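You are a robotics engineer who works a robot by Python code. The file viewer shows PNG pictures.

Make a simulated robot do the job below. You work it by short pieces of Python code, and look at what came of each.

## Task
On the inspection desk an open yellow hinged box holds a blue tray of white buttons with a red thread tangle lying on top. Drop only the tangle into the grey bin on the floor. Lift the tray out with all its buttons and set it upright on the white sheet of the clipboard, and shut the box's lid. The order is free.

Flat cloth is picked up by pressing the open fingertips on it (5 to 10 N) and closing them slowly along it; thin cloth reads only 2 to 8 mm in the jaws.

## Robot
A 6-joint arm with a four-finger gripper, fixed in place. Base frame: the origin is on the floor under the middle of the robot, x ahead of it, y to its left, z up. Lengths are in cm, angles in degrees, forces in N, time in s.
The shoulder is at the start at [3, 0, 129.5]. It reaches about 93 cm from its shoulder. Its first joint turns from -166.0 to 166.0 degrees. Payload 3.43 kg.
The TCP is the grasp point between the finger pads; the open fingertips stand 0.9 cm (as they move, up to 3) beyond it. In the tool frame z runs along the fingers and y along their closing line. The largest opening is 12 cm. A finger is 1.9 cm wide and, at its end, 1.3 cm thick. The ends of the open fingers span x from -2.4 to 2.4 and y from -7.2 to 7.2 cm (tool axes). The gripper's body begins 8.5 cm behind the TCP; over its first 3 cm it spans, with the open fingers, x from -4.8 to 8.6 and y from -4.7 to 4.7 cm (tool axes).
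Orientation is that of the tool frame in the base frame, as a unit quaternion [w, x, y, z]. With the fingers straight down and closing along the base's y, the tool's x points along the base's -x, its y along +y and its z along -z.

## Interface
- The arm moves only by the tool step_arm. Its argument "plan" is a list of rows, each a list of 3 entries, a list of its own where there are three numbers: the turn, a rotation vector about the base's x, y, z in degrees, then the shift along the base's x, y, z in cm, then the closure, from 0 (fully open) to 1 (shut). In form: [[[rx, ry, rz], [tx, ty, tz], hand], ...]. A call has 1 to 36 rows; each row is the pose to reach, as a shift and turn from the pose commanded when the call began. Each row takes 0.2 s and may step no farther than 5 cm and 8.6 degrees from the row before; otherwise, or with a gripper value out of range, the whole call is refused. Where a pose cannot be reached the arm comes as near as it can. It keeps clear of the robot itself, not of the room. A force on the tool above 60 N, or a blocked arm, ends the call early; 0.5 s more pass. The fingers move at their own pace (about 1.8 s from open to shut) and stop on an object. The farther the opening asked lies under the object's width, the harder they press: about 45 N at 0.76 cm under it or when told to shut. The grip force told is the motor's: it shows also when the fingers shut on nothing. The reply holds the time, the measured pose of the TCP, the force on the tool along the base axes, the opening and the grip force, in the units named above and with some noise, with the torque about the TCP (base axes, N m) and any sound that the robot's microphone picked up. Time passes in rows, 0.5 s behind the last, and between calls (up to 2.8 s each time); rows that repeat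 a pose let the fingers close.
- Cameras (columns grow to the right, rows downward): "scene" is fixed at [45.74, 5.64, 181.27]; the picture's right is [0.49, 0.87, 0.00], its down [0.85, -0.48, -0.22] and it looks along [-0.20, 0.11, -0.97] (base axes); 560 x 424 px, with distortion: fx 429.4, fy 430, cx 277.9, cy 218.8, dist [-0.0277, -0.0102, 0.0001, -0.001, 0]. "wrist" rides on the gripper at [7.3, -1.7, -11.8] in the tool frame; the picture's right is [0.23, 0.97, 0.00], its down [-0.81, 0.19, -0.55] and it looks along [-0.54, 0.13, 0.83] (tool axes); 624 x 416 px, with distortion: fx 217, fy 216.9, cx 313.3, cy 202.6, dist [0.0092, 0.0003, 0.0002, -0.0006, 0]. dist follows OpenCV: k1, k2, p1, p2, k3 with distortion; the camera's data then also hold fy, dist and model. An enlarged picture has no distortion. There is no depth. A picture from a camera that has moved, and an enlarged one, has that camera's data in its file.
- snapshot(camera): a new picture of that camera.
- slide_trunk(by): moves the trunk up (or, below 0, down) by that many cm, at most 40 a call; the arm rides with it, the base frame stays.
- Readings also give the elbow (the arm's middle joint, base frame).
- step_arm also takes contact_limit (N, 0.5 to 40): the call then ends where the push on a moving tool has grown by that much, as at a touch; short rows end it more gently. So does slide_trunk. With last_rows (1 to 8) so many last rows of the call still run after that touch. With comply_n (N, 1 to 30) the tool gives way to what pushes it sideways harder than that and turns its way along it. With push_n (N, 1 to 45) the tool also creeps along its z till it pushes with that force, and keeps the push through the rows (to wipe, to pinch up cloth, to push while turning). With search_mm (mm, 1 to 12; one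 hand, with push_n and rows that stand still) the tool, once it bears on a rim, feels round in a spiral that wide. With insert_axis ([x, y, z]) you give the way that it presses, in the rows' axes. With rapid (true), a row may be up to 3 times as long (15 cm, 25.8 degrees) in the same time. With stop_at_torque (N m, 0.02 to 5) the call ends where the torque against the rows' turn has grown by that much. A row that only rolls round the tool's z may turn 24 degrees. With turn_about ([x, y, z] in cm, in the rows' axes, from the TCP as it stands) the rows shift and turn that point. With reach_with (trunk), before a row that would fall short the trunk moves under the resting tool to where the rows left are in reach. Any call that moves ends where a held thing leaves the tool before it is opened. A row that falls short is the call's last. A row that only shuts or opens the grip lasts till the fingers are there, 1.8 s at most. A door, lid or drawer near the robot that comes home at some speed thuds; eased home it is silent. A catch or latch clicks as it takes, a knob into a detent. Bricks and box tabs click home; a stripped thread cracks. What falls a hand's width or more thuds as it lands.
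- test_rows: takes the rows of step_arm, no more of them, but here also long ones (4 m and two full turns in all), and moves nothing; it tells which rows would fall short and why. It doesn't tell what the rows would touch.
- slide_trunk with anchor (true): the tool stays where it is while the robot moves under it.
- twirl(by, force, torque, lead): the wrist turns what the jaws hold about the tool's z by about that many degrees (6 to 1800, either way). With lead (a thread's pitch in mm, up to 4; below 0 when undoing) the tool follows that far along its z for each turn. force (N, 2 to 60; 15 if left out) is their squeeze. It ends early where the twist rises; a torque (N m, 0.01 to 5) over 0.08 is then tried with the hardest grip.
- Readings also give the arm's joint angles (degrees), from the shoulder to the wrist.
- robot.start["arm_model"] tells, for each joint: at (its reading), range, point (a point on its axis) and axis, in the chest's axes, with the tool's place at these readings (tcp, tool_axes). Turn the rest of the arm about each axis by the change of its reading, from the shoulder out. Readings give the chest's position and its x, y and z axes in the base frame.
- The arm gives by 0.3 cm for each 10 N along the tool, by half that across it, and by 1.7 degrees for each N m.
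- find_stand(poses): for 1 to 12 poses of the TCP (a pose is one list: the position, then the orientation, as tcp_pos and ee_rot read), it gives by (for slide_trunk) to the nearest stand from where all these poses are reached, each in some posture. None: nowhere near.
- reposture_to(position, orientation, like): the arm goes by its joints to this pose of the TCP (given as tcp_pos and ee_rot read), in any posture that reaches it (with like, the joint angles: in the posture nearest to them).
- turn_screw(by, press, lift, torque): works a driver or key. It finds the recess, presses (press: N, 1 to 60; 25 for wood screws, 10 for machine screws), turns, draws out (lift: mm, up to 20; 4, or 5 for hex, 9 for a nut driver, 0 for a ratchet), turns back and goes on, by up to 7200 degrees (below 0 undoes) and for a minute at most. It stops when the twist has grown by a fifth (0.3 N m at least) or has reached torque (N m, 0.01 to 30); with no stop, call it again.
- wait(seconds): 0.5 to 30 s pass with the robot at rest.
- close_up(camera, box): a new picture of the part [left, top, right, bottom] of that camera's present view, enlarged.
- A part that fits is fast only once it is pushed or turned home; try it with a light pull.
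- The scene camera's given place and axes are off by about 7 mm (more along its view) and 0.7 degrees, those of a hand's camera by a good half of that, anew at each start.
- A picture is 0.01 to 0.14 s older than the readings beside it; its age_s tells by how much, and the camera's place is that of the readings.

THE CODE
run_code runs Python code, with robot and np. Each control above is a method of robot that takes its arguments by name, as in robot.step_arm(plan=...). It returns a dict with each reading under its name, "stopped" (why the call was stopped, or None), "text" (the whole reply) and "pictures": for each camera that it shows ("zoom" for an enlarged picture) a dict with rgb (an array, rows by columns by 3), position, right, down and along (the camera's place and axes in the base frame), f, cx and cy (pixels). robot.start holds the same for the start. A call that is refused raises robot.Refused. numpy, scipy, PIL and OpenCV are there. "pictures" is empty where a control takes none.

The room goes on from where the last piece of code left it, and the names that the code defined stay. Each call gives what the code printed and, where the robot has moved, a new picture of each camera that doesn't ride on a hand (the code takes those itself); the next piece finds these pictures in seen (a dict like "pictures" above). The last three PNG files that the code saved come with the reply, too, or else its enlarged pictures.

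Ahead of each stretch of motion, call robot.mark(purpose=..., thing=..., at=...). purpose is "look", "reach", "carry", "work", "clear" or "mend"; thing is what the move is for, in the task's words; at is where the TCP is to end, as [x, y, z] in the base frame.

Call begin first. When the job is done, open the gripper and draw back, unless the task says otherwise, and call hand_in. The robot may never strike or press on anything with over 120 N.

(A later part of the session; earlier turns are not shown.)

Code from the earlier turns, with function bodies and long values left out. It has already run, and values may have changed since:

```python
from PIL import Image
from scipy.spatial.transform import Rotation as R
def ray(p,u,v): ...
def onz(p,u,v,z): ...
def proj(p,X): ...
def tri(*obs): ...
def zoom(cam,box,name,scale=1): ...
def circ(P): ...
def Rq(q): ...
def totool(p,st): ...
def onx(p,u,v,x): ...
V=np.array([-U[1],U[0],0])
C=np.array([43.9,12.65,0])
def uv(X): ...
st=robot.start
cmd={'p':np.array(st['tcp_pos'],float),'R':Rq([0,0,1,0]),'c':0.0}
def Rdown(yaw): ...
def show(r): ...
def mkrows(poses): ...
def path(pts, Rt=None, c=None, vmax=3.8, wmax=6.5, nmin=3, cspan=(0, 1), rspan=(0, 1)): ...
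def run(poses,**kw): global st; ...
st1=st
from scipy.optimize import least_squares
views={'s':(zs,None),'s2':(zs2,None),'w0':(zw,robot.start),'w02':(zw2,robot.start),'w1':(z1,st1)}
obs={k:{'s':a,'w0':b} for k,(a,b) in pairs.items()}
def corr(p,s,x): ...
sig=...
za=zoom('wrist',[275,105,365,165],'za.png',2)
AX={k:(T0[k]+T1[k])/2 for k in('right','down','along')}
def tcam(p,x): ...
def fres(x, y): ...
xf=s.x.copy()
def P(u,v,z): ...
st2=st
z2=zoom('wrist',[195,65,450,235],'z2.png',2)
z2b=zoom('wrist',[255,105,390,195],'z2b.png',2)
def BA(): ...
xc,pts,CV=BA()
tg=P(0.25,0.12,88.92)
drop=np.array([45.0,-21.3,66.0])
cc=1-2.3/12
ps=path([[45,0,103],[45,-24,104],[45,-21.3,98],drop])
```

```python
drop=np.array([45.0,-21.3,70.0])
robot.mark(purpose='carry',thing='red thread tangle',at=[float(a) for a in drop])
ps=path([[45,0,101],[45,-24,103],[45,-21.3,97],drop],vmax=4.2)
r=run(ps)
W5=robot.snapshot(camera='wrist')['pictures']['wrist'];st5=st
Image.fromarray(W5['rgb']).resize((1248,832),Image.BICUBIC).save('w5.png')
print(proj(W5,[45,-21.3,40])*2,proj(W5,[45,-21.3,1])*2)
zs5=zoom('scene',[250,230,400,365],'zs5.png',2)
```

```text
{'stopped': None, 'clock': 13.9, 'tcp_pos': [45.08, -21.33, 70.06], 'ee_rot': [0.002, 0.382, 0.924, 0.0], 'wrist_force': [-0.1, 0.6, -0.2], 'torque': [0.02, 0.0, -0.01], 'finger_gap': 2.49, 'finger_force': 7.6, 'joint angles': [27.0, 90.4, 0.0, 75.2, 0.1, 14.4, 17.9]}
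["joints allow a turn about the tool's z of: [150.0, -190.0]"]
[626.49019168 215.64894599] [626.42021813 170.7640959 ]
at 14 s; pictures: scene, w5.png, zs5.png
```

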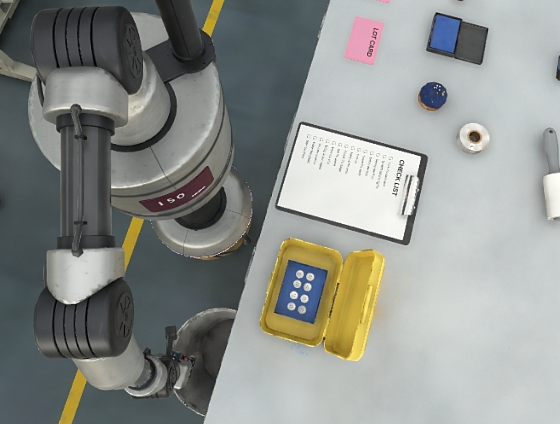

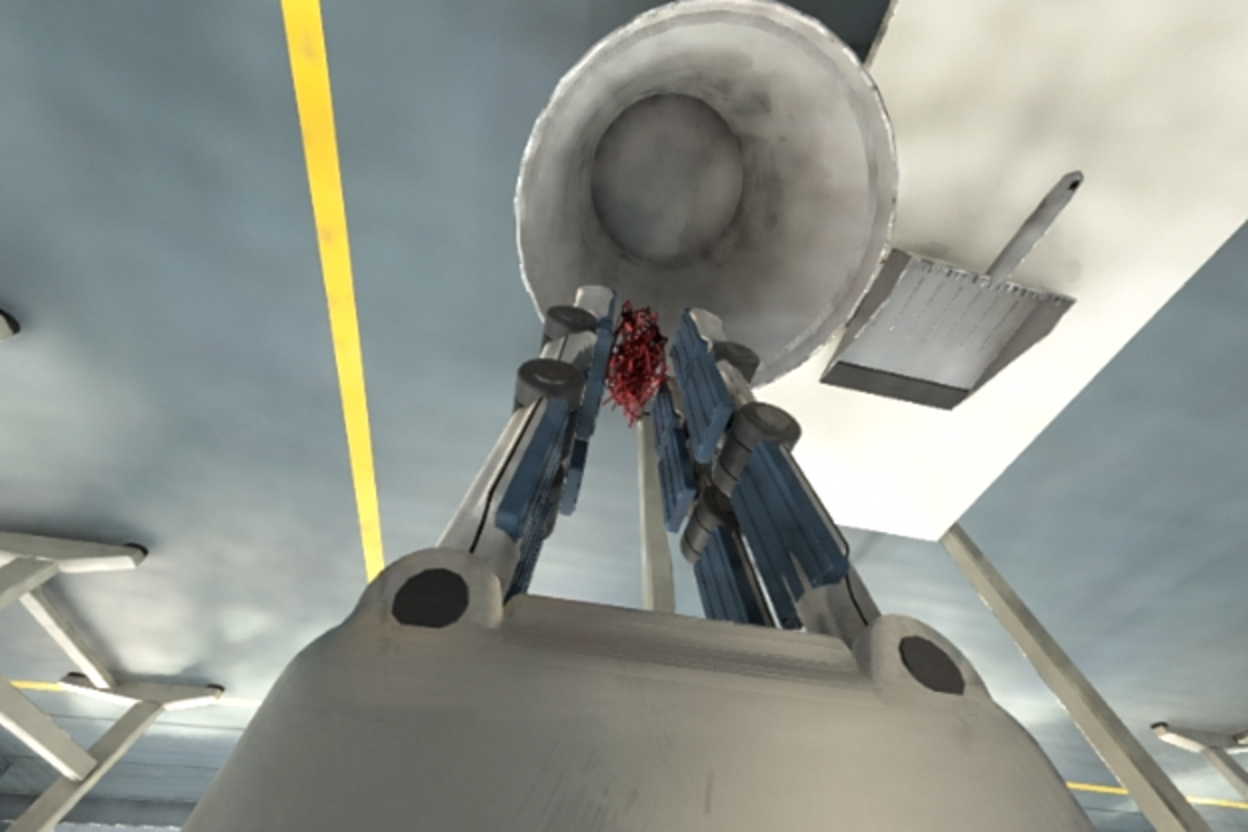

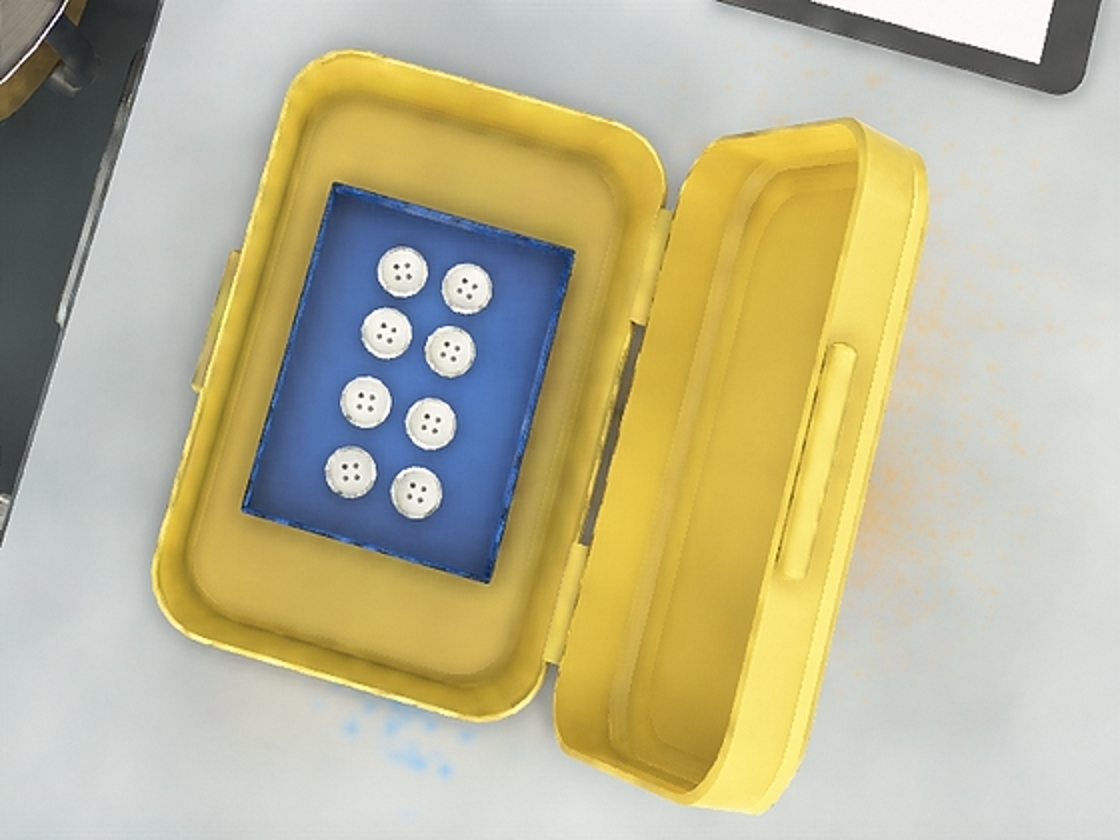

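```python
robot.mark(purpose='clear',thing='red thread tangle',at=[float(a) for a in drop])
r=run([(cmd['p'],cmd['R'],0.5)])
z6=zoom('wrist',[240,0,465,150],'z6.png',2)
cW1=CV['W1'];c2=CV['w2'];cs=CV['s']
print('front rim')
for z in (89.2,89.5,89.8):
    print(z,[uv(onz(c2,*q,z)) for q in [(124,100),(136,100),(122,700),(133,700)]],[uv(onz(cs,*q,z)) for q in [(270,145),(165,520)]],[uv(onz(CV['w0'],*q,z)) for q in [(600,105),(300,262)]])
print('hinge rim',[uv(onz(c2,*q,89.5)) for q in [(1125,435),(1130,445),(1005,665)]])
print('floor edge',[uv(onz(c2,*q,85.45)) for q in [(300,30),(288,340),(1087,80),(960,330),(905,480)]])
print('tray L',[uv(onz(c2,*q,87.13)) for q in [(364,66),(330,390)]],'R',[uv(onz(c2,*q,87.13)) for q in [(984,222),(885,465)]])
print('ends',[uv(onz(cs,*q,89.5)) for q in [(400,58),(600,115),(230,655),(450,714)]])
print('paper',[uv(onz(CV['s2'],*q,85.45)) for q in [(245,86),(941,270),(832,754),(108,552),(803,606),(853,377)]])
```

```text
{'stopped': None, 'clock': 14.9, 'tcp_pos': [45.05, -21.32, 70.02], 'ee_rot': [0.002, 0.382, 0.924, 0.0], 'wrist_force': [0.4, -0.4, 0.3], 'torque': [-0.03, -0.01, -0.02], 'finger_gap': 5.98, 'finger_force': 0.0, 'joint angles': [27.0, 90.4, 0.0, 75.2, 0.1, 14.4, 17.9]}
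['mean force: [0.14, -0.14, -0.05]', "joints allow a turn about the tool's z of: [150.0, -190.0]", 'heard: thud']
front rim
89.2 [array([-4.33, -6.83, 89.2 ]), array([-4.36, -6.69, 89.2 ]), array([ 4.55, -6.76, 89.2 ]), array([ 4.51, -6.58, 89.2 ])] [array([-5.78, -6.87, 89.2 ]), array([ 7.51, -6.64, 89.2 ])] [array([-5.13, -6.75, 89.2 ]), array([ 6.36, -6.85, 89.2 ])]
89.5 [array([-4.38, -6.73, 89.5 ]), array([-4.42, -6.59, 89.5 ]), array([ 4.31, -6.65, 89.5 ]), array([ 4.27, -6.48, 89.5 ])] [array([-5.74, -6.86, 89.5 ]), array([ 7.51, -6.63, 89.5 ])] [array([-4.95, -6.89, 89.5 ]), array([ 6.46, -6.98, 89.5 ])]
89.8 [array([-4.43, -6.62, 89.8 ]), array([-4.47, -6.49, 89.8 ]), array([ 4.07, -6.55, 89.8 ]), array([ 4.03, -6.39, 89.8 ])] [array([-5.7 , -6.85, 89.8 ]), array([ 7.51, -6.62, 89.8 ])] [array([-4.77, -7.03, 89.8 ]), array([ 6.56, -7.12, 89.8 ])]
hinge rim [array([-3.5 ,  6.64, 89.5 ]), array([-3.39,  6.78, 89.5 ]), array([ 0.34,  6.75, 89.5 ])]
floor edge [array([-5.21, -5.66, 85.45]), array([-0.68, -5.41, 85.45]), array([-7.38,  5.76, 85.45]), array([-3.54,  5.5 , 85.45]), array([-0.82,  5.7 , 85.45])]
tray L [array([-5.15, -4.44, 87.13]), array([-0.63, -4.37, 87.13])] R [array([-5.35,  4.48, 87.13]), array([-1.54,  4.56, 87.13])]
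ends [array([-9.99, -3.37, 89.5 ]), array([-10.04,   3.89,  89.5 ]), array([11.1 , -3.25, 89.5 ]), array([10.83,  4.32, 89.5 ])]
paper [array([-37.86, -10.77,  85.45]), array([-38.21,  18.91,  85.45]), array([-17.22,  19.15,  85.45]), array([-16.94, -10.51,  85.45]), array([-22.74,  16.69,  85.45]), array([-32.66,  16.47,  85.45])]
at 15 s; pictures: scene, z6.png
```

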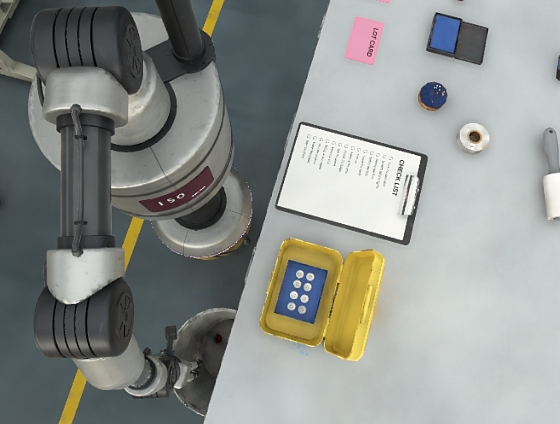

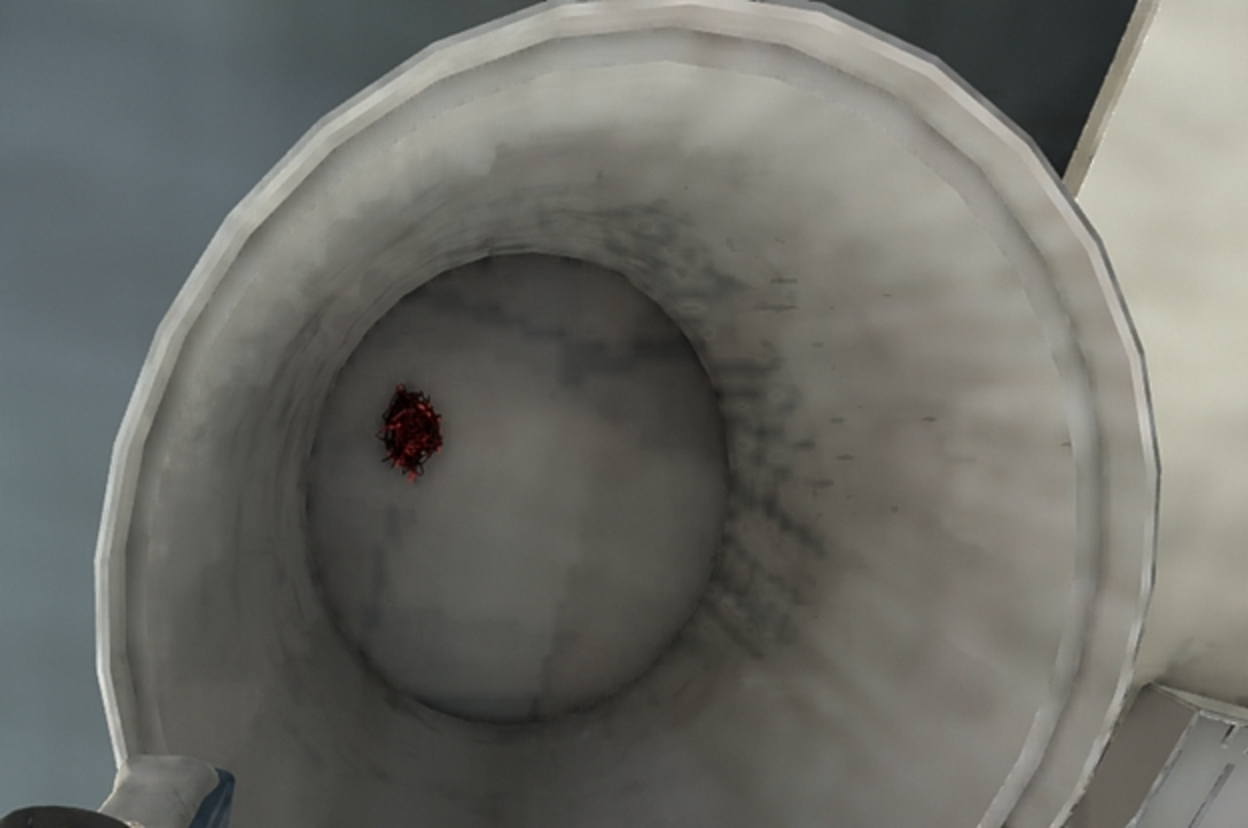

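```python
gp=P(0.42,0.09,88.15)
robot.mark(purpose='reach',thing='blue tray of buttons',at=[float(a) for a in gp])
ps=path([[45,-21.3,100],[44.5,-25,108],P(0.42,0.09,108),P(0.42,0.09,102),P(0.42,0.09,92)],c=1-9.6/12,vmax=4.4,cspan=(0.35,0.75))
for p_,_,c_ in ps: print(uv(p_),round(12*(1-c_),1))
print(robot.test_rows(plan=mkrows(ps))['text'])
r=run(ps);st7=st
z7=zoom('wrist',[165,55,495,275],'z7.png',2)
```

```text
[ 25.01 -22.98  70.35] 6.0
[ 25.01 -22.98  71.39] 6.0
[ 25.02 -22.99  73.14] 6.0
[ 25.03 -23.01  75.57] 6.0
[ 25.03 -23.03  78.71] 6.0
[ 24.98 -23.01  82.54] 6.0
[ 24.77 -22.86  86.83] 6.0
[ 24.28 -22.44  91.07] 6.0
[ 23.28 -21.56  95.14] 6.2
[ 21.57 -20.    98.74] 6.8
[ 19.17 -17.77 101.49] 7.4
[ 16.32 -15.1  103.25] 7.9
[ 13.28 -12.22 104.15] 8.5
[ 10.17  -9.27 104.34] 9.1
[  7.1   -6.33 103.83] 9.6
[  4.16  -3.52 102.47] 9.6
[  1.95  -1.39 100.22] 9.6
[ 0.83 -0.31 97.52] 9.6
[4.900e-01 2.000e-02 9.513e+01] 9.6
[4.300e-01 8.000e-02 9.339e+01] 9.6
[4.200e-01 9.000e-02 9.235e+01] 9.6
[4.2e-01 9.0e-02 9.2e+01] 9.6
every row is in reach
{'stopped': None, 'clock': 19.6, 'tcp_pos': [44.22, 12.35, 92.23], 'ee_rot': [-0.001, 0.384, 0.923, 0.0], 'wrist_force': [-0.5, -0.2, 0.2], 'torque': [0.01, -0.02, 0.01], 'finger_gap': 9.59, 'finger_force': 0.0, 'joint angles': [-16.7, 53.9, 0.0, 110.5, -0.2, 15.7, 62.0]}
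["joints allow a turn about the tool's z of: [110.0, -230.0]"]
at 20 s; pictures: scene, z7.png
```

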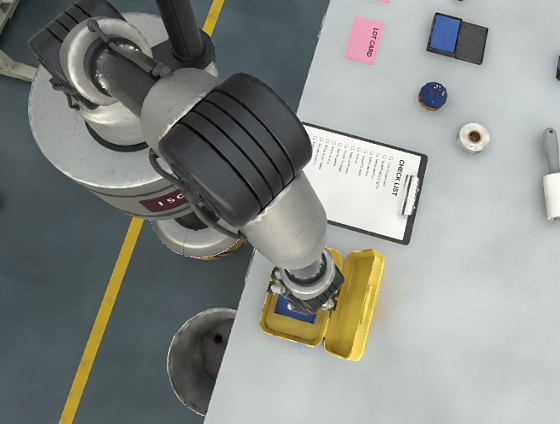

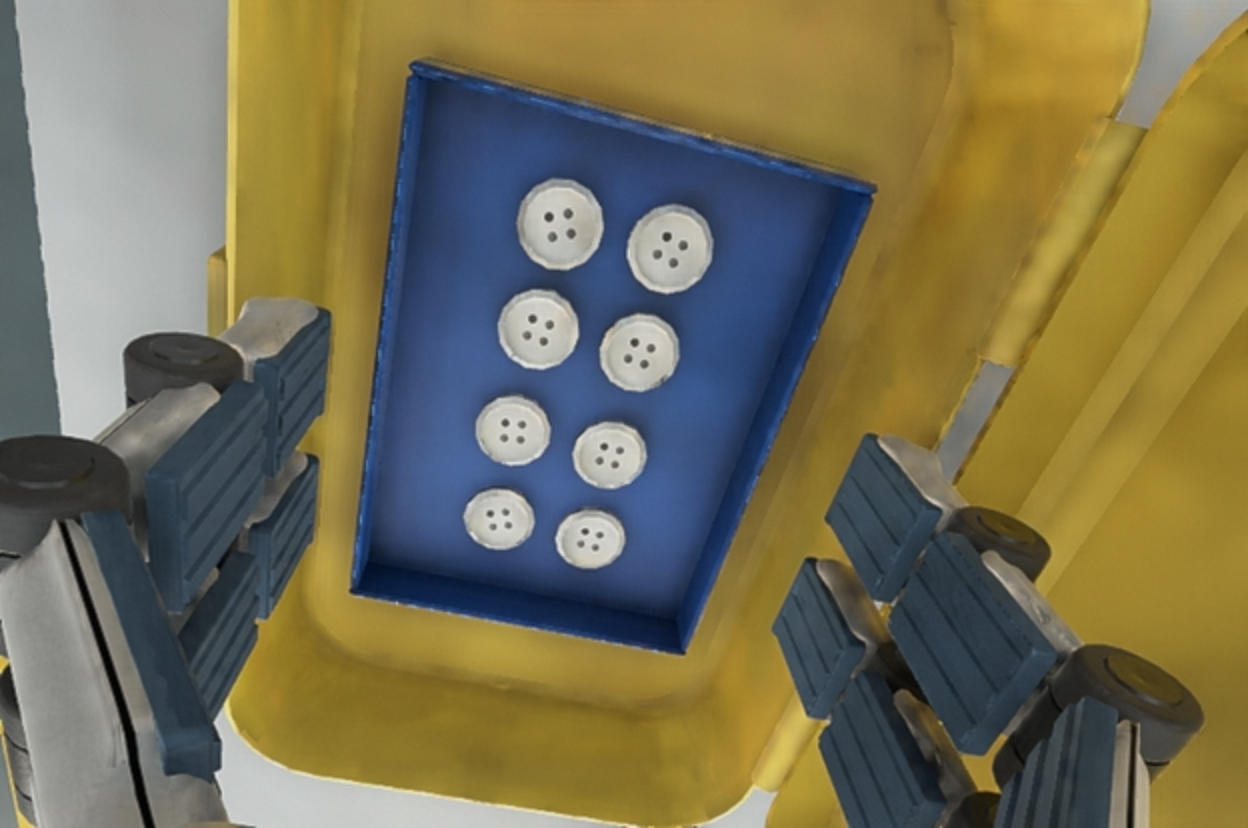

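```python
def pnp(z,ob):
    tc=tcam(z,xc[6:12])
    def res(x):
        Rt=R.from_rotvec(x[3:],degrees=True)*cmd['R'];p_=cmd['p']+x[:3]
        return np.r_[np.ravel([(proj(tc,Rt.inv().apply(pts[k]-p_))-q)/sig.get(k,1.) for k,q in ob.items()]),x[3:]/.3]
    s=least_squares(res,np.zeros(6));print(s.cost,s.x.round(2),'tcp uv',uv(cmd['p']+s.x[:3]),'cmd',uv(cmd['p']));return s.x,tc
x7,tc=pnp(z7,{'b1':(560,225),'b2':(670,250),'b7':(499,519),'b8':(590,539),'tTL':(409,65),'tTR':(878,190),'tBR':(685,656)})
h=cmd['p'][2]+x7[2]
print([onz(tc,*q,h-87.13).round(2) for q in [(407,80),(378,340),(350,592),(872,201),(775,440),(685,655)]])
print([onz(tc,*q,h-89.3).round(2) for q in [(238,30),(236,290),(980,358),(935,448)]])
print([onx(tc,*q,x) for q,x in [((331,310),2.35),((318,456),-.45),((865,434),2.35),((805,558),-.45),((772,630),-2.35),((245,300),2.35),((938,455),2.35)]])
```

```text
0.5088971236157348 [ 0.03 -0.09  0.15 -0.04 -0.01 -0.05] tcp uv [5.000e-01 5.000e-02 9.215e+01] cmd [4.2e-01 9.0e-02 9.2e+01]
[array([ 5.7 , -4.44,  5.02]), array([ 0.85, -4.42,  5.02]), array([-5.85, -4.39,  5.02]), array([5.76, 4.48, 5.02]), array([0.62, 4.53, 5.02]), array([-5.87,  4.53,  5.02])]
[array([ 5.97, -6.69,  2.85]), array([ 2.  , -6.65,  2.85]), array([3.92, 6.76, 2.85]), array([2.04, 6.83, 2.85])]
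[array([ 2.35, -4.81,  1.96]), array([-0.45, -4.82,  1.96]), array([2.35, 4.87, 1.88]), array([-0.45,  4.87,  1.89]), array([-2.35,  4.92,  1.91]), array([ 2.35, -6.08,  1.52]), array([2.35, 6.23, 1.66])]
at 20 s; pictures: none, as the robot has not moved
```

```python
gp=P(0.42,0.13,88.1)
robot.mark(purpose='reach',thing='blue tray of buttons',at=[float(a) for a in gp])
ps=[(P(0.42,0.13,z),cmd['R'],1-g/12) for z,g in [(91.5,9.6),(91,9.6),(90.5,9.6),(90,9.6),(89.5,9.6),(89.0,9.6),(88.65,9.6),(88.45,9.6),(88.3,9.25),(88.2,9.25),(88.1,9.25)]]
r=run(ps,contact_limit=4)
z8=zoom('wrist',[165,55,495,275],'z8.png',2)
if not r['stopped']:
    r=run([(cmd['p'],cmd['R'],1-8.5/12)]*2)
    z9=zoom('wrist',[165,55,495,275],'z9.png',2)
```

```text
{'stopped': None, 'clock': 22.1, 'tcp_pos': [44.2, 12.32, 88.1], 'ee_rot': [-0.001, 0.384, 0.923, 0.0], 'wrist_force': [-1.3, 0.7, 0.4], 'torque': [-0.01, 0.02, -0.02], 'finger_gap': 9.18, 'finger_force': 0.0, 'joint angles': [-16.8, 59.8, 0.0, 107.7, 0.0, 12.6, 61.9]}
["joints allow a turn about the tool's z of: [110.0, -230.0]"]
{'stopped': None, 'clock': 23.1, 'tcp_pos': [44.2, 12.32, 88.12], 'ee_rot': [-0.001, 0.384, 0.923, 0.0], 'wrist_force': [0.5, -0.2, 2.4], 'torque': [-0.01, -0.01, 0.01], 'finger_gap': 8.99, 'finger_force': 25.8, 'joint angles': [-16.8, 59.8, 0.0, 107.7, 0.0, 12.6, 61.9]}
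['mean force: [-0.15, 0.01, 0.97]', "joints allow a turn about the tool's z of: [110.0, -230.0]"]
at 23 s; pictures: scene, z8.png, z9.png
```

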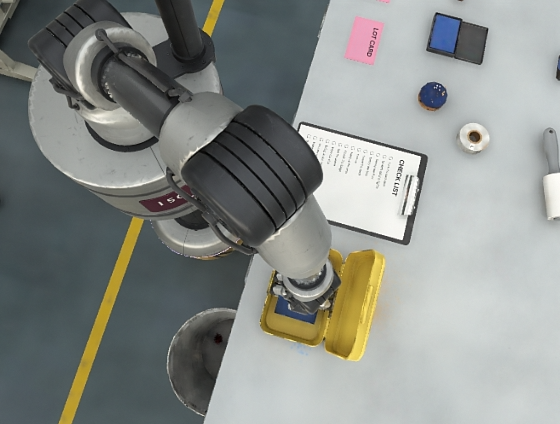

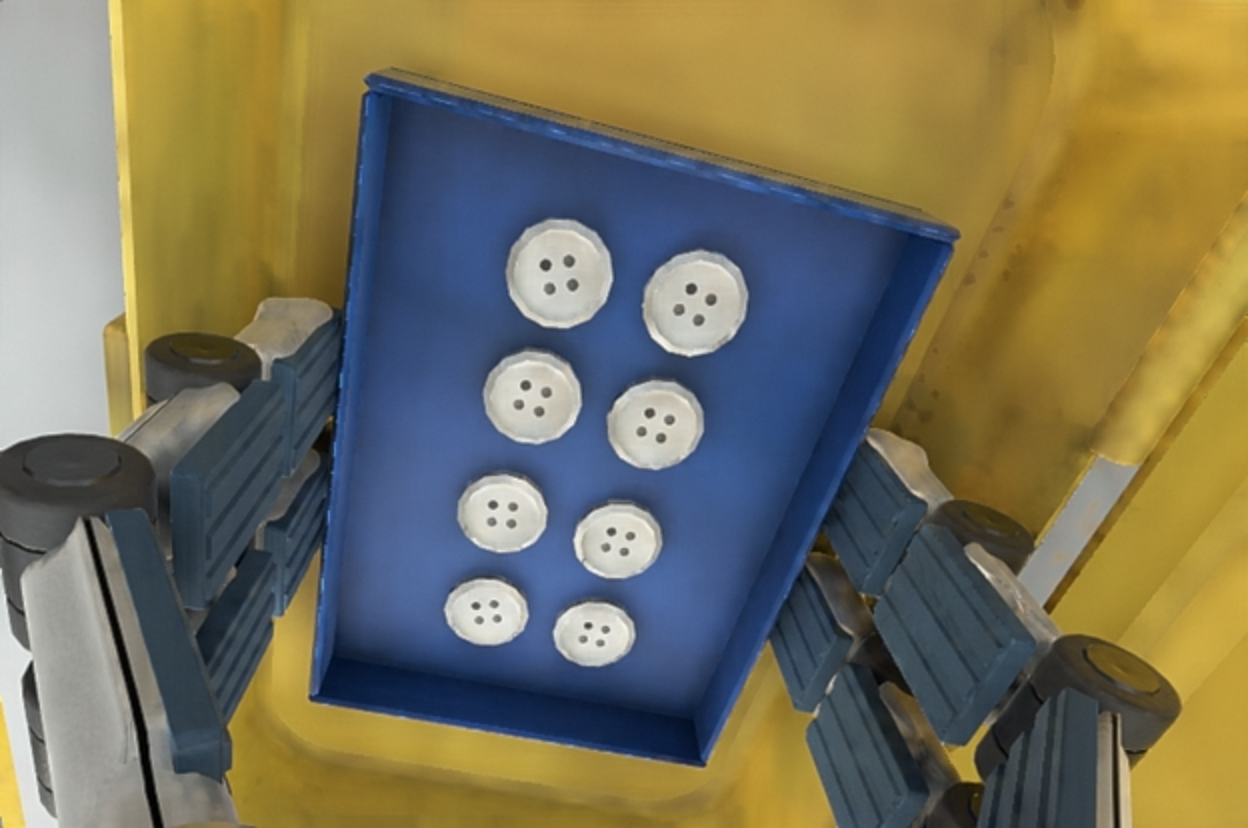

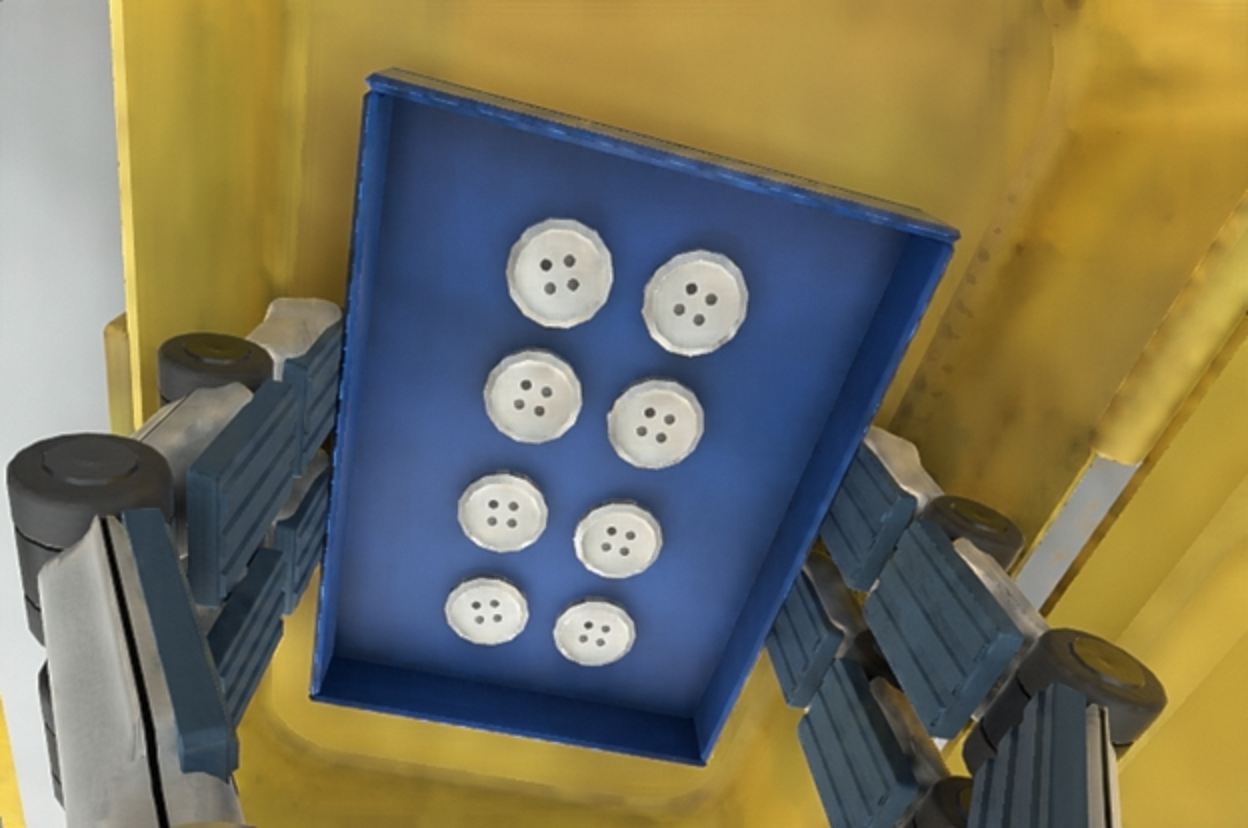

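```python
pl=P(-27.5,3.0,88.2)
robot.mark(purpose='carry',thing='blue tray of buttons',at=[float(a) for a in pl])
ps=path([P(0.42,0.13,95),P(0.42,0.13,100),P(-27.5,3,101),P(-27.5,3,95),P(-27.5,3,89.4)],vmax=2.8)
for p_,_,c_ in ps: print(uv(p_))
t=robot.test_rows(plan=mkrows(ps))['text'];print(t)
if 'every row' in t:
    r=run(ps)
    W10=robot.snapshot(camera='wrist')['pictures']['wrist']
    Image.fromarray(W10['rgb']).resize((1248,832),Image.BICUBIC).save('w10.png')
    z10=zoom('wrist',[165,55,495,275],'z10.png',2)
```

```text
[ 0.42  0.13 88.34]
[ 0.41  0.13 89.05]
[ 0.35  0.14 90.24]
[4.000e-02 1.700e-01 9.188e+01]
[-0.95  0.27 93.77]
[-2.9   0.47 95.49]
[-5.29  0.72 96.65]
[-7.84  0.98 97.39]
[-10.46   1.25  97.83]
[-13.11   1.52  98.04]
[-15.77   1.79  98.01]
[-18.41   2.07  97.75]
[-21.01   2.33  97.22]
[-23.5    2.59  96.3 ]
[-25.67   2.81  94.86]
[-26.92   2.94  93.14]
[-27.39   2.99  91.54]
[-27.49   3.    90.35]
[-27.5    3.    89.64]
[-27.5   3.   89.4]
every row is in reach
{'stopped': None, 'clock': 27.4, 'tcp_pos': [26.77, 34.33, 89.48], 'ee_rot': [-0.001, 0.384, 0.923, 0.0], 'wrist_force': [0.1, 0.2, -0.3], 'torque': [-0.04, -0.02, 0.02], 'finger_gap': 8.99, 'finger_force': 26.2, 'joint angles': [-55.3, 57.2, 0.0, 111.4, 0.2, 11.5, 100.2]}
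["joints allow a turn about the tool's z of: [70.0, -270.0]"]
at 27 s; pictures: scene, w10.png, z10.png
```

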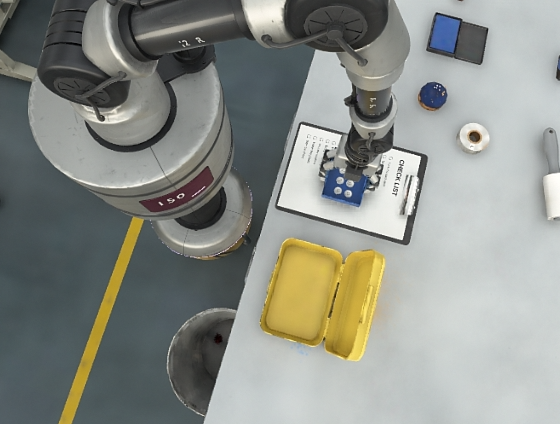

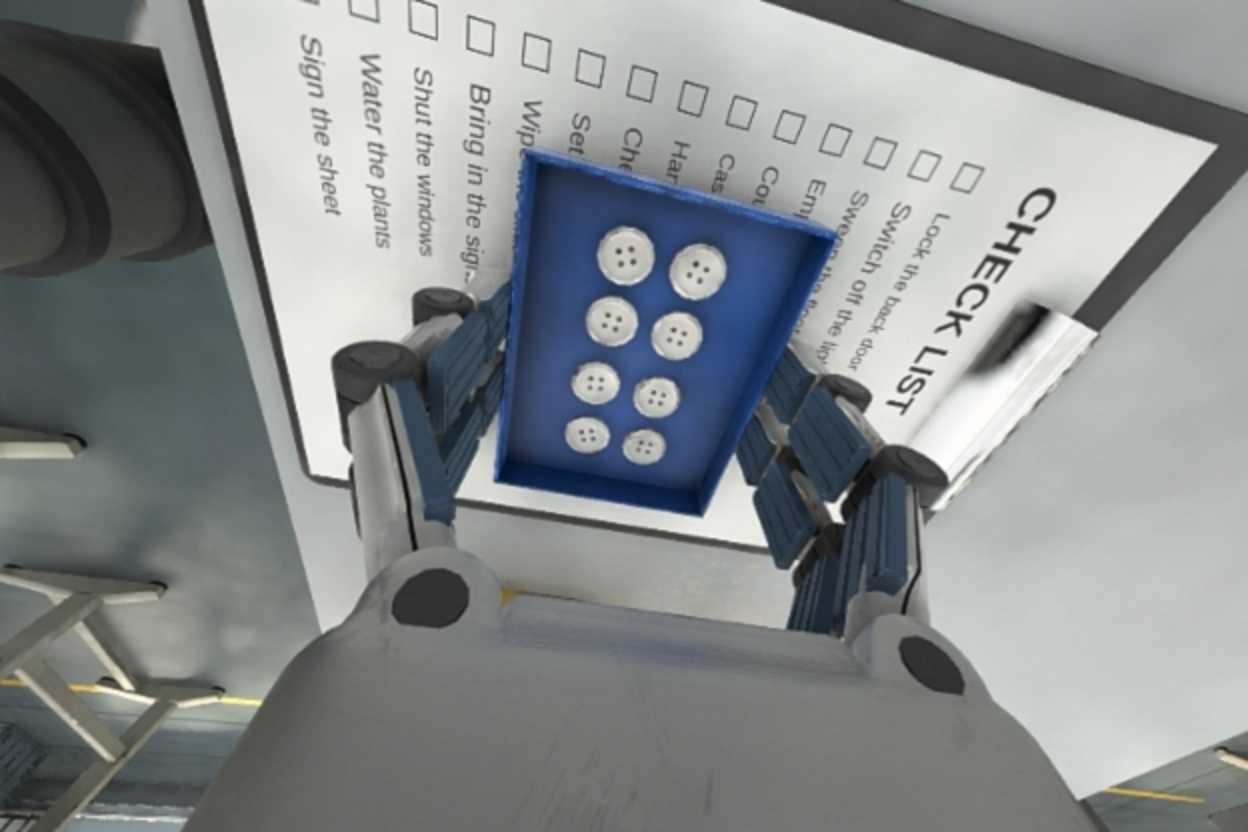

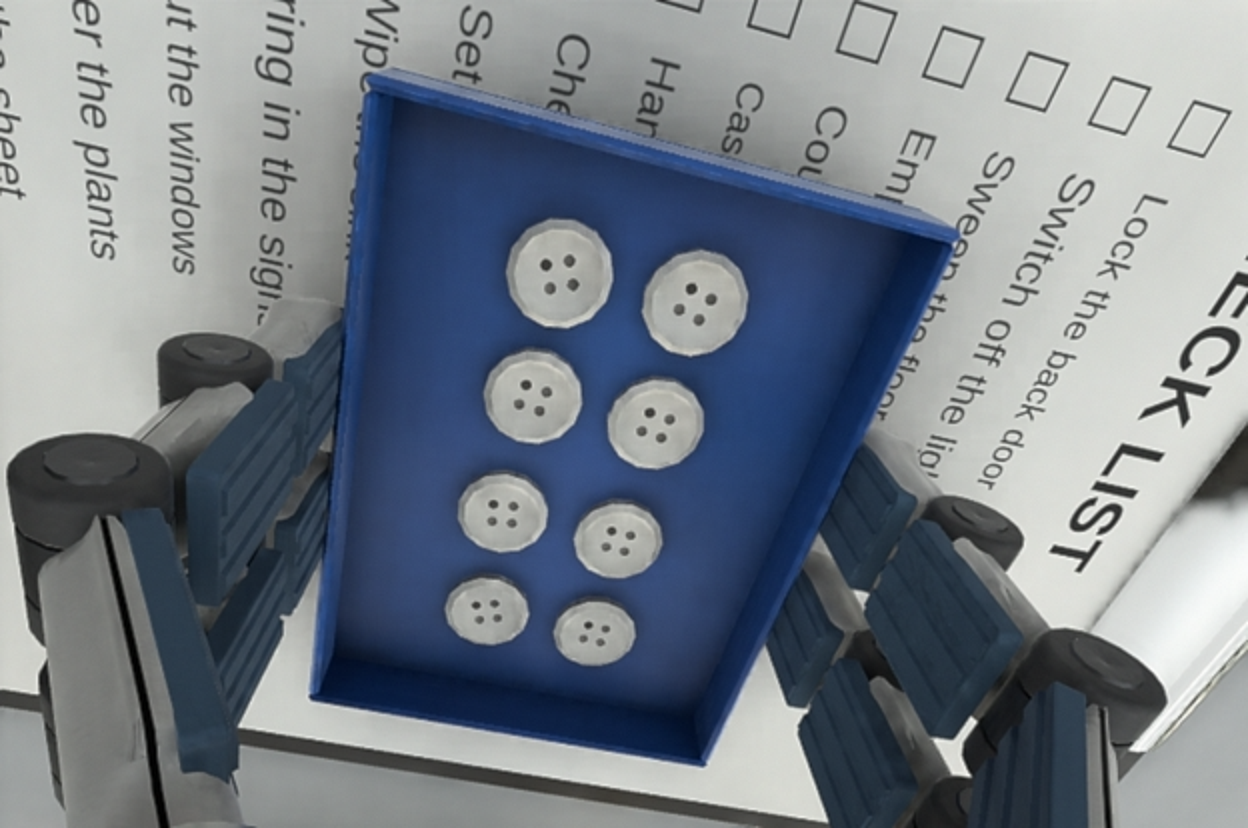

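```python
ps=[(P(-27.5,3,z),cmd['R'],cmd['c']) for z in (89.1,88.8,88.6,88.4,88.25,88.1,87.95,87.8,87.65,87.5)]
r=run(ps,contact_limit=3)
zs11=zoom('scene',[250,230,400,365],'zs11.png',2)
zs12=zoom('scene',[315,245,410,320],'zs12.png',2)
z11=zoom('wrist',[165,55,495,275],'z11.png',2)
```

```text
{'stopped': "stopped in row 8: the force on the tool changed by as much as was asked; the commanded pose now lies on the row's line, as far along as the tool got", 'clock': 29.5, 'tcp_pos': [26.78, 34.44, 88.36], 'ee_rot': [-0.001, 0.384, 0.923, 0.001], 'wrist_force': [-0.5, 0.6, 0.4], 'torque': [0.02, 0.04, -0.01], 'finger_gap': 8.99, 'finger_force': 26.3, 'joint angles': [-55.3, 59.1, 0.0, 110.4, 0.1, 10.5, 100.3]}
["joints allow a turn about the tool's z of: [70.0, -270.0]", "stopped in row 8: the force on the tool changed by as much as was asked; the commanded pose now lies on the row's line, as far along as the tool got"]
at 30 s; pictures: scene, zs11.png, zs12.png, z11.png
```

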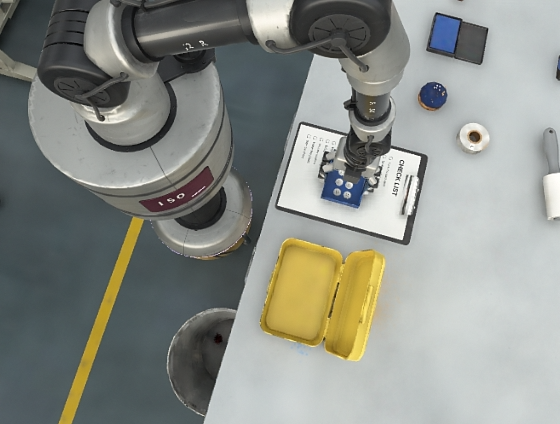

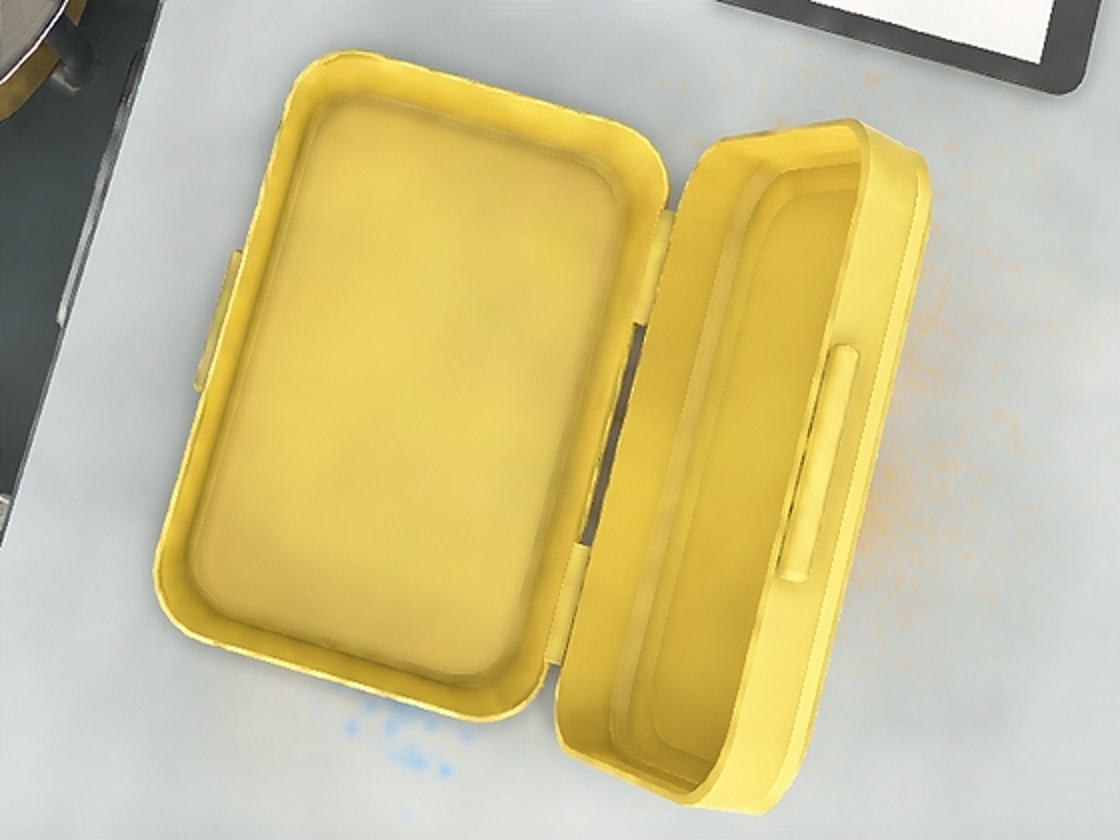

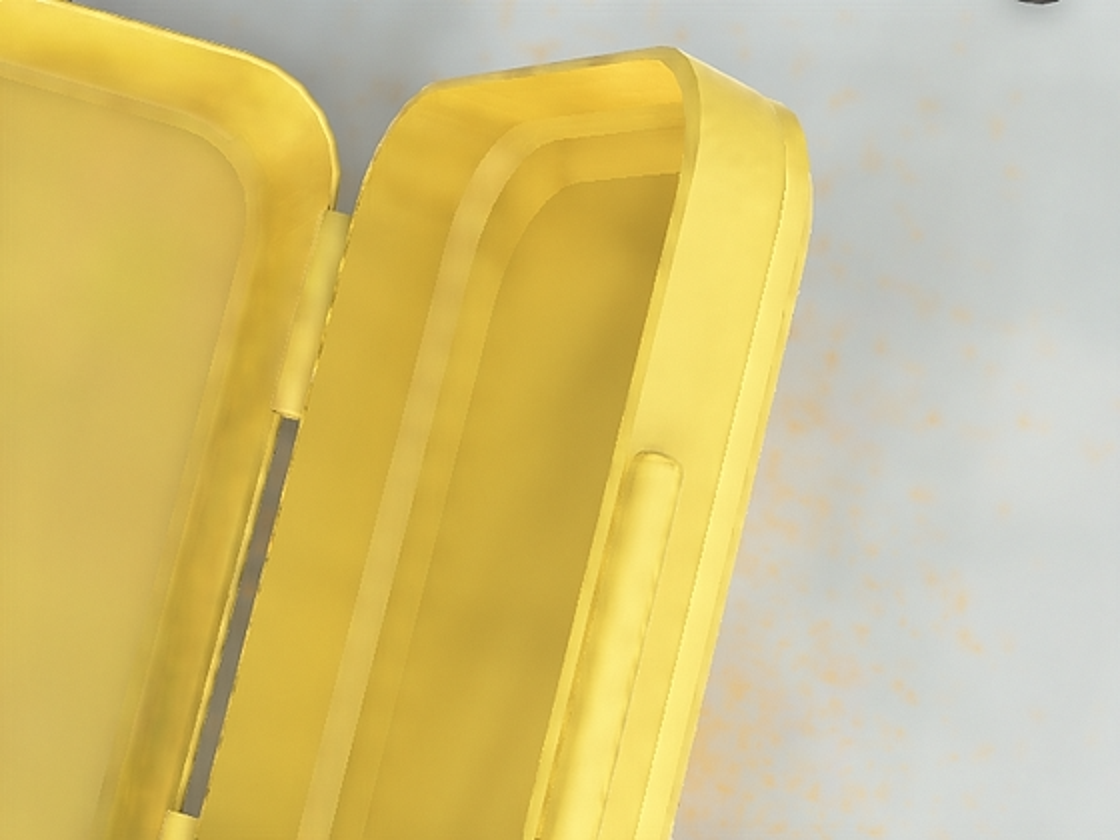

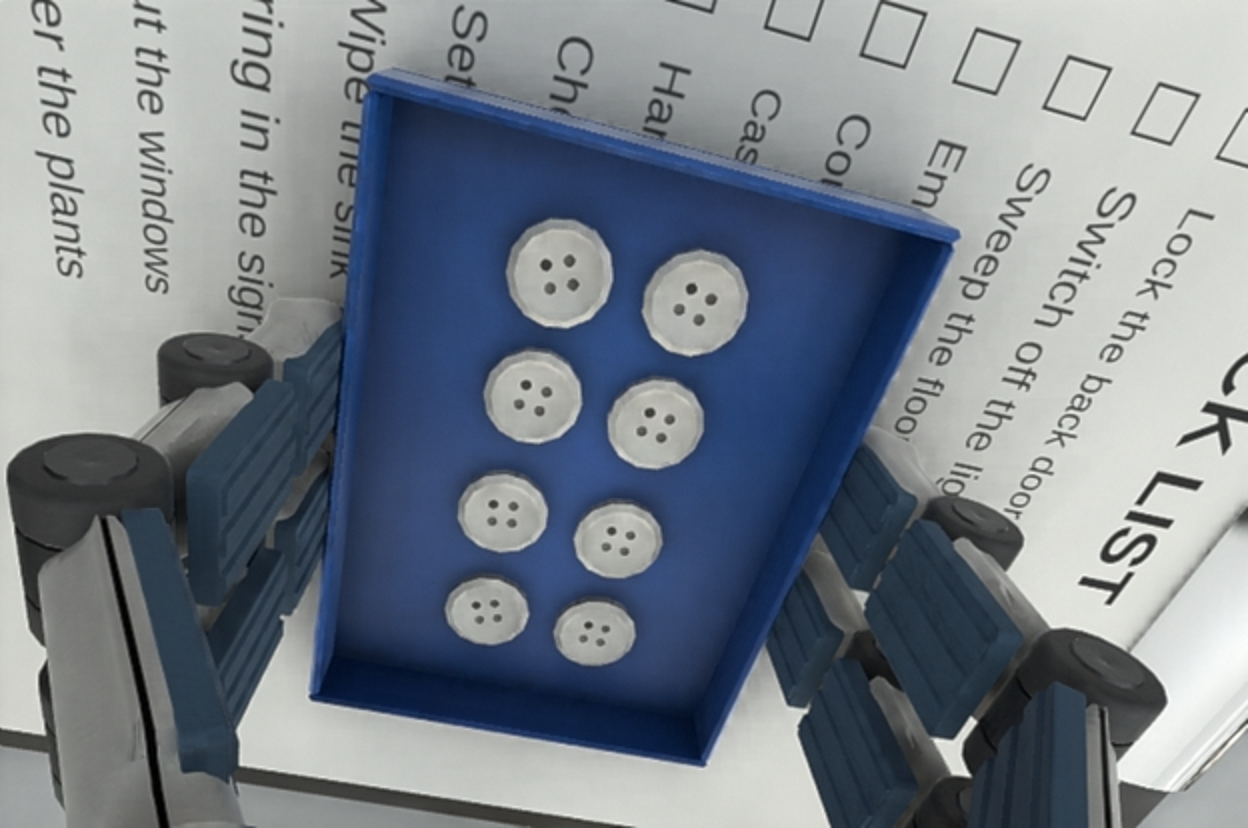

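```python
c12=corr(zs12,None,xc);c11=corr(zs11,None,xc)
H=np.array([7.1,89.4])
def ray2(p,u,v):
    o,d=ray(p,u,v);return np.array([(o-C)@V,o[2]]),np.array([d@V,d[2]])
print('hinge',[uv(onz(c12,*q,89.4)) for q in [(338,212),(287,415),(182,815)]],'front',[uv(onz(c11,*q,89.3)) for q in [(272,145),(166,520)]])
from scipy.optimize import brentq
o,d=ray2(c12,628,380)
t=brentq(lambda t:np.linalg.norm(o+t*d-H)-13.85,60,90);e=o+t*d-H;th0=np.degrees(np.arctan2(e[1],-e[0]));print('rim',e+H,th0)
def ab(th): th=np.radians(th);return np.array([-np.cos(th),np.sin(th)]),np.array([np.sin(th),np.cos(th)])
a_,b_=ab(th0)
for n,q,a in [('wall top',(742,380),13.7),('step',(765,380),13.2),('sil',(777,380),12.8),('inner rim',(308,400),.3),('in step',(410,400),.6),('in step2',(440,400),1.1),('in top',(460,400),1.4),('tab',(625,500),14.3),('tab',(675,500),14.3)]:
    o,d=ray2(c12,*q);t=(a-(o-H)@a_)/(d@a_);print(n,((o+t*d-H)@b_).round(2),(o+t*d).round(2))
```

```text
hinge [array([-7.51,  7.05, 89.4 ]), array([-3.47,  7.1 , 89.4 ]), array([ 4.3 ,  7.12, 89.4 ])] front [array([-5.78, -6.8 , 89.3 ]), array([ 7.5, -6.6, 89.3])]
rim [ 10.77193294 102.75437788] 105.37417316423178
wall top 2.04 [ 12.7  102.07]
step 2.7 [ 13.2  101.41]
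sil 3.12 [ 13.5  100.92]
inner rim 0.21 [ 7.38 89.63]
in step 2.09 [ 9.28 89.42]
in step2 2.47 [ 9.77 89.81]
in top 2.73 [10.1  90.03]
tab 0.24 [ 11.12 103.12]
tab 1.09 [ 11.95 102.9 ]
at 30 s; pictures: none, as the robot has not moved
```

```python
robot.mark(purpose='clear',thing='blue tray of buttons',at=[float(a) for a in cmd['p']])
r=run([(cmd['p'],cmd['R'],1-10.6/12)])
lp=P(0.4,12.15,101.7)
robot.mark(purpose='reach',thing="box's lid",at=[float(a) for a in lp])
ps=path([P(-27.5,3,101),P(-27,5,113),P(-6,12.15,113),P(0.4,12.15,112),lp],Rdown(-45),c=1-5.5/12,vmax=4.0,cspan=(0.25,0.7))
for p_,_,c_ in ps: print(uv(p_),round(12*(1-c_),1))
t=robot.test_rows(plan=mkrows(ps))['text'];print(t)
if 'every row' in t:
    r=run(ps)
    W13=robot.snapshot(camera='wrist')['pictures']['wrist']
    Image.fromarray(W13['rgb']).resize((1248,832),Image.BICUBIC).save('w13.png')
    zs13=zoom('scene',[250,110,450,370],'zs13.png',2)
```

```text
{'stopped': None, 'clock': 30.3, 'tcp_pos': [26.78, 34.44, 88.36], 'ee_rot': [-0.001, 0.384, 0.923, 0.0], 'wrist_force': [0.0, 0.5, -0.7], 'torque': [0.02, 0.01, 0.02], 'finger_gap': 10.61, 'finger_force': 0.1, 'joint angles': [-55.3, 59.1, 0.0, 110.5, 0.2, 10.5, 100.2]}
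['mean force: [-0.33, -0.02, 0.41]', "joints allow a turn about the tool's z of: [70.0, -270.0]"]
[-27.54   3.03  88.74] 10.6
[-27.53   3.04  89.87] 10.6
[-27.49   3.09  91.76] 10.6
[-27.31   3.23  94.4 ] 10.6
[-26.78   3.58  97.74] 10.6
[-25.6    4.22 101.3 ] 10.4
[-23.67   5.11 104.46] 9.5
[-21.06   6.17 107.01] 8.6
[-17.95   7.33 108.87] 7.8
[-14.53   8.48 110.09] 6.9
[-10.93   9.6  110.67] 6.0
[ -7.27  10.61 110.56] 5.5
[ -3.72  11.47 109.53] 5.5
[ -1.12  11.97 107.44] 5.5
[1.0000e-02 1.2120e+01 1.0507e+02] 5.5
[  0.34  12.15 103.21] 5.5
[  0.4   12.15 102.08] 5.5
[  0.4   12.15 101.7 ] 5.5
every row is in reach
{'stopped': None, 'clock': 34.4, 'tcp_pos': [52.91, 20.81, 101.51], 'ee_rot': [0.0, 0.383, 0.924, -0.001], 'wrist_force': [0.2, -0.5, 0.7], 'torque': [0.02, 0.01, 0.02], 'finger_gap': 5.48, 'finger_force': 0.0, 'joint angles': [-22.7, 51.5, 0.0, 87.8, -0.1, 40.8, 67.7]}
["joints allow a turn about the tool's z of: [100.0, -240.0]"]
at 34 s; pictures: scene, w13.png, zs13.png
```

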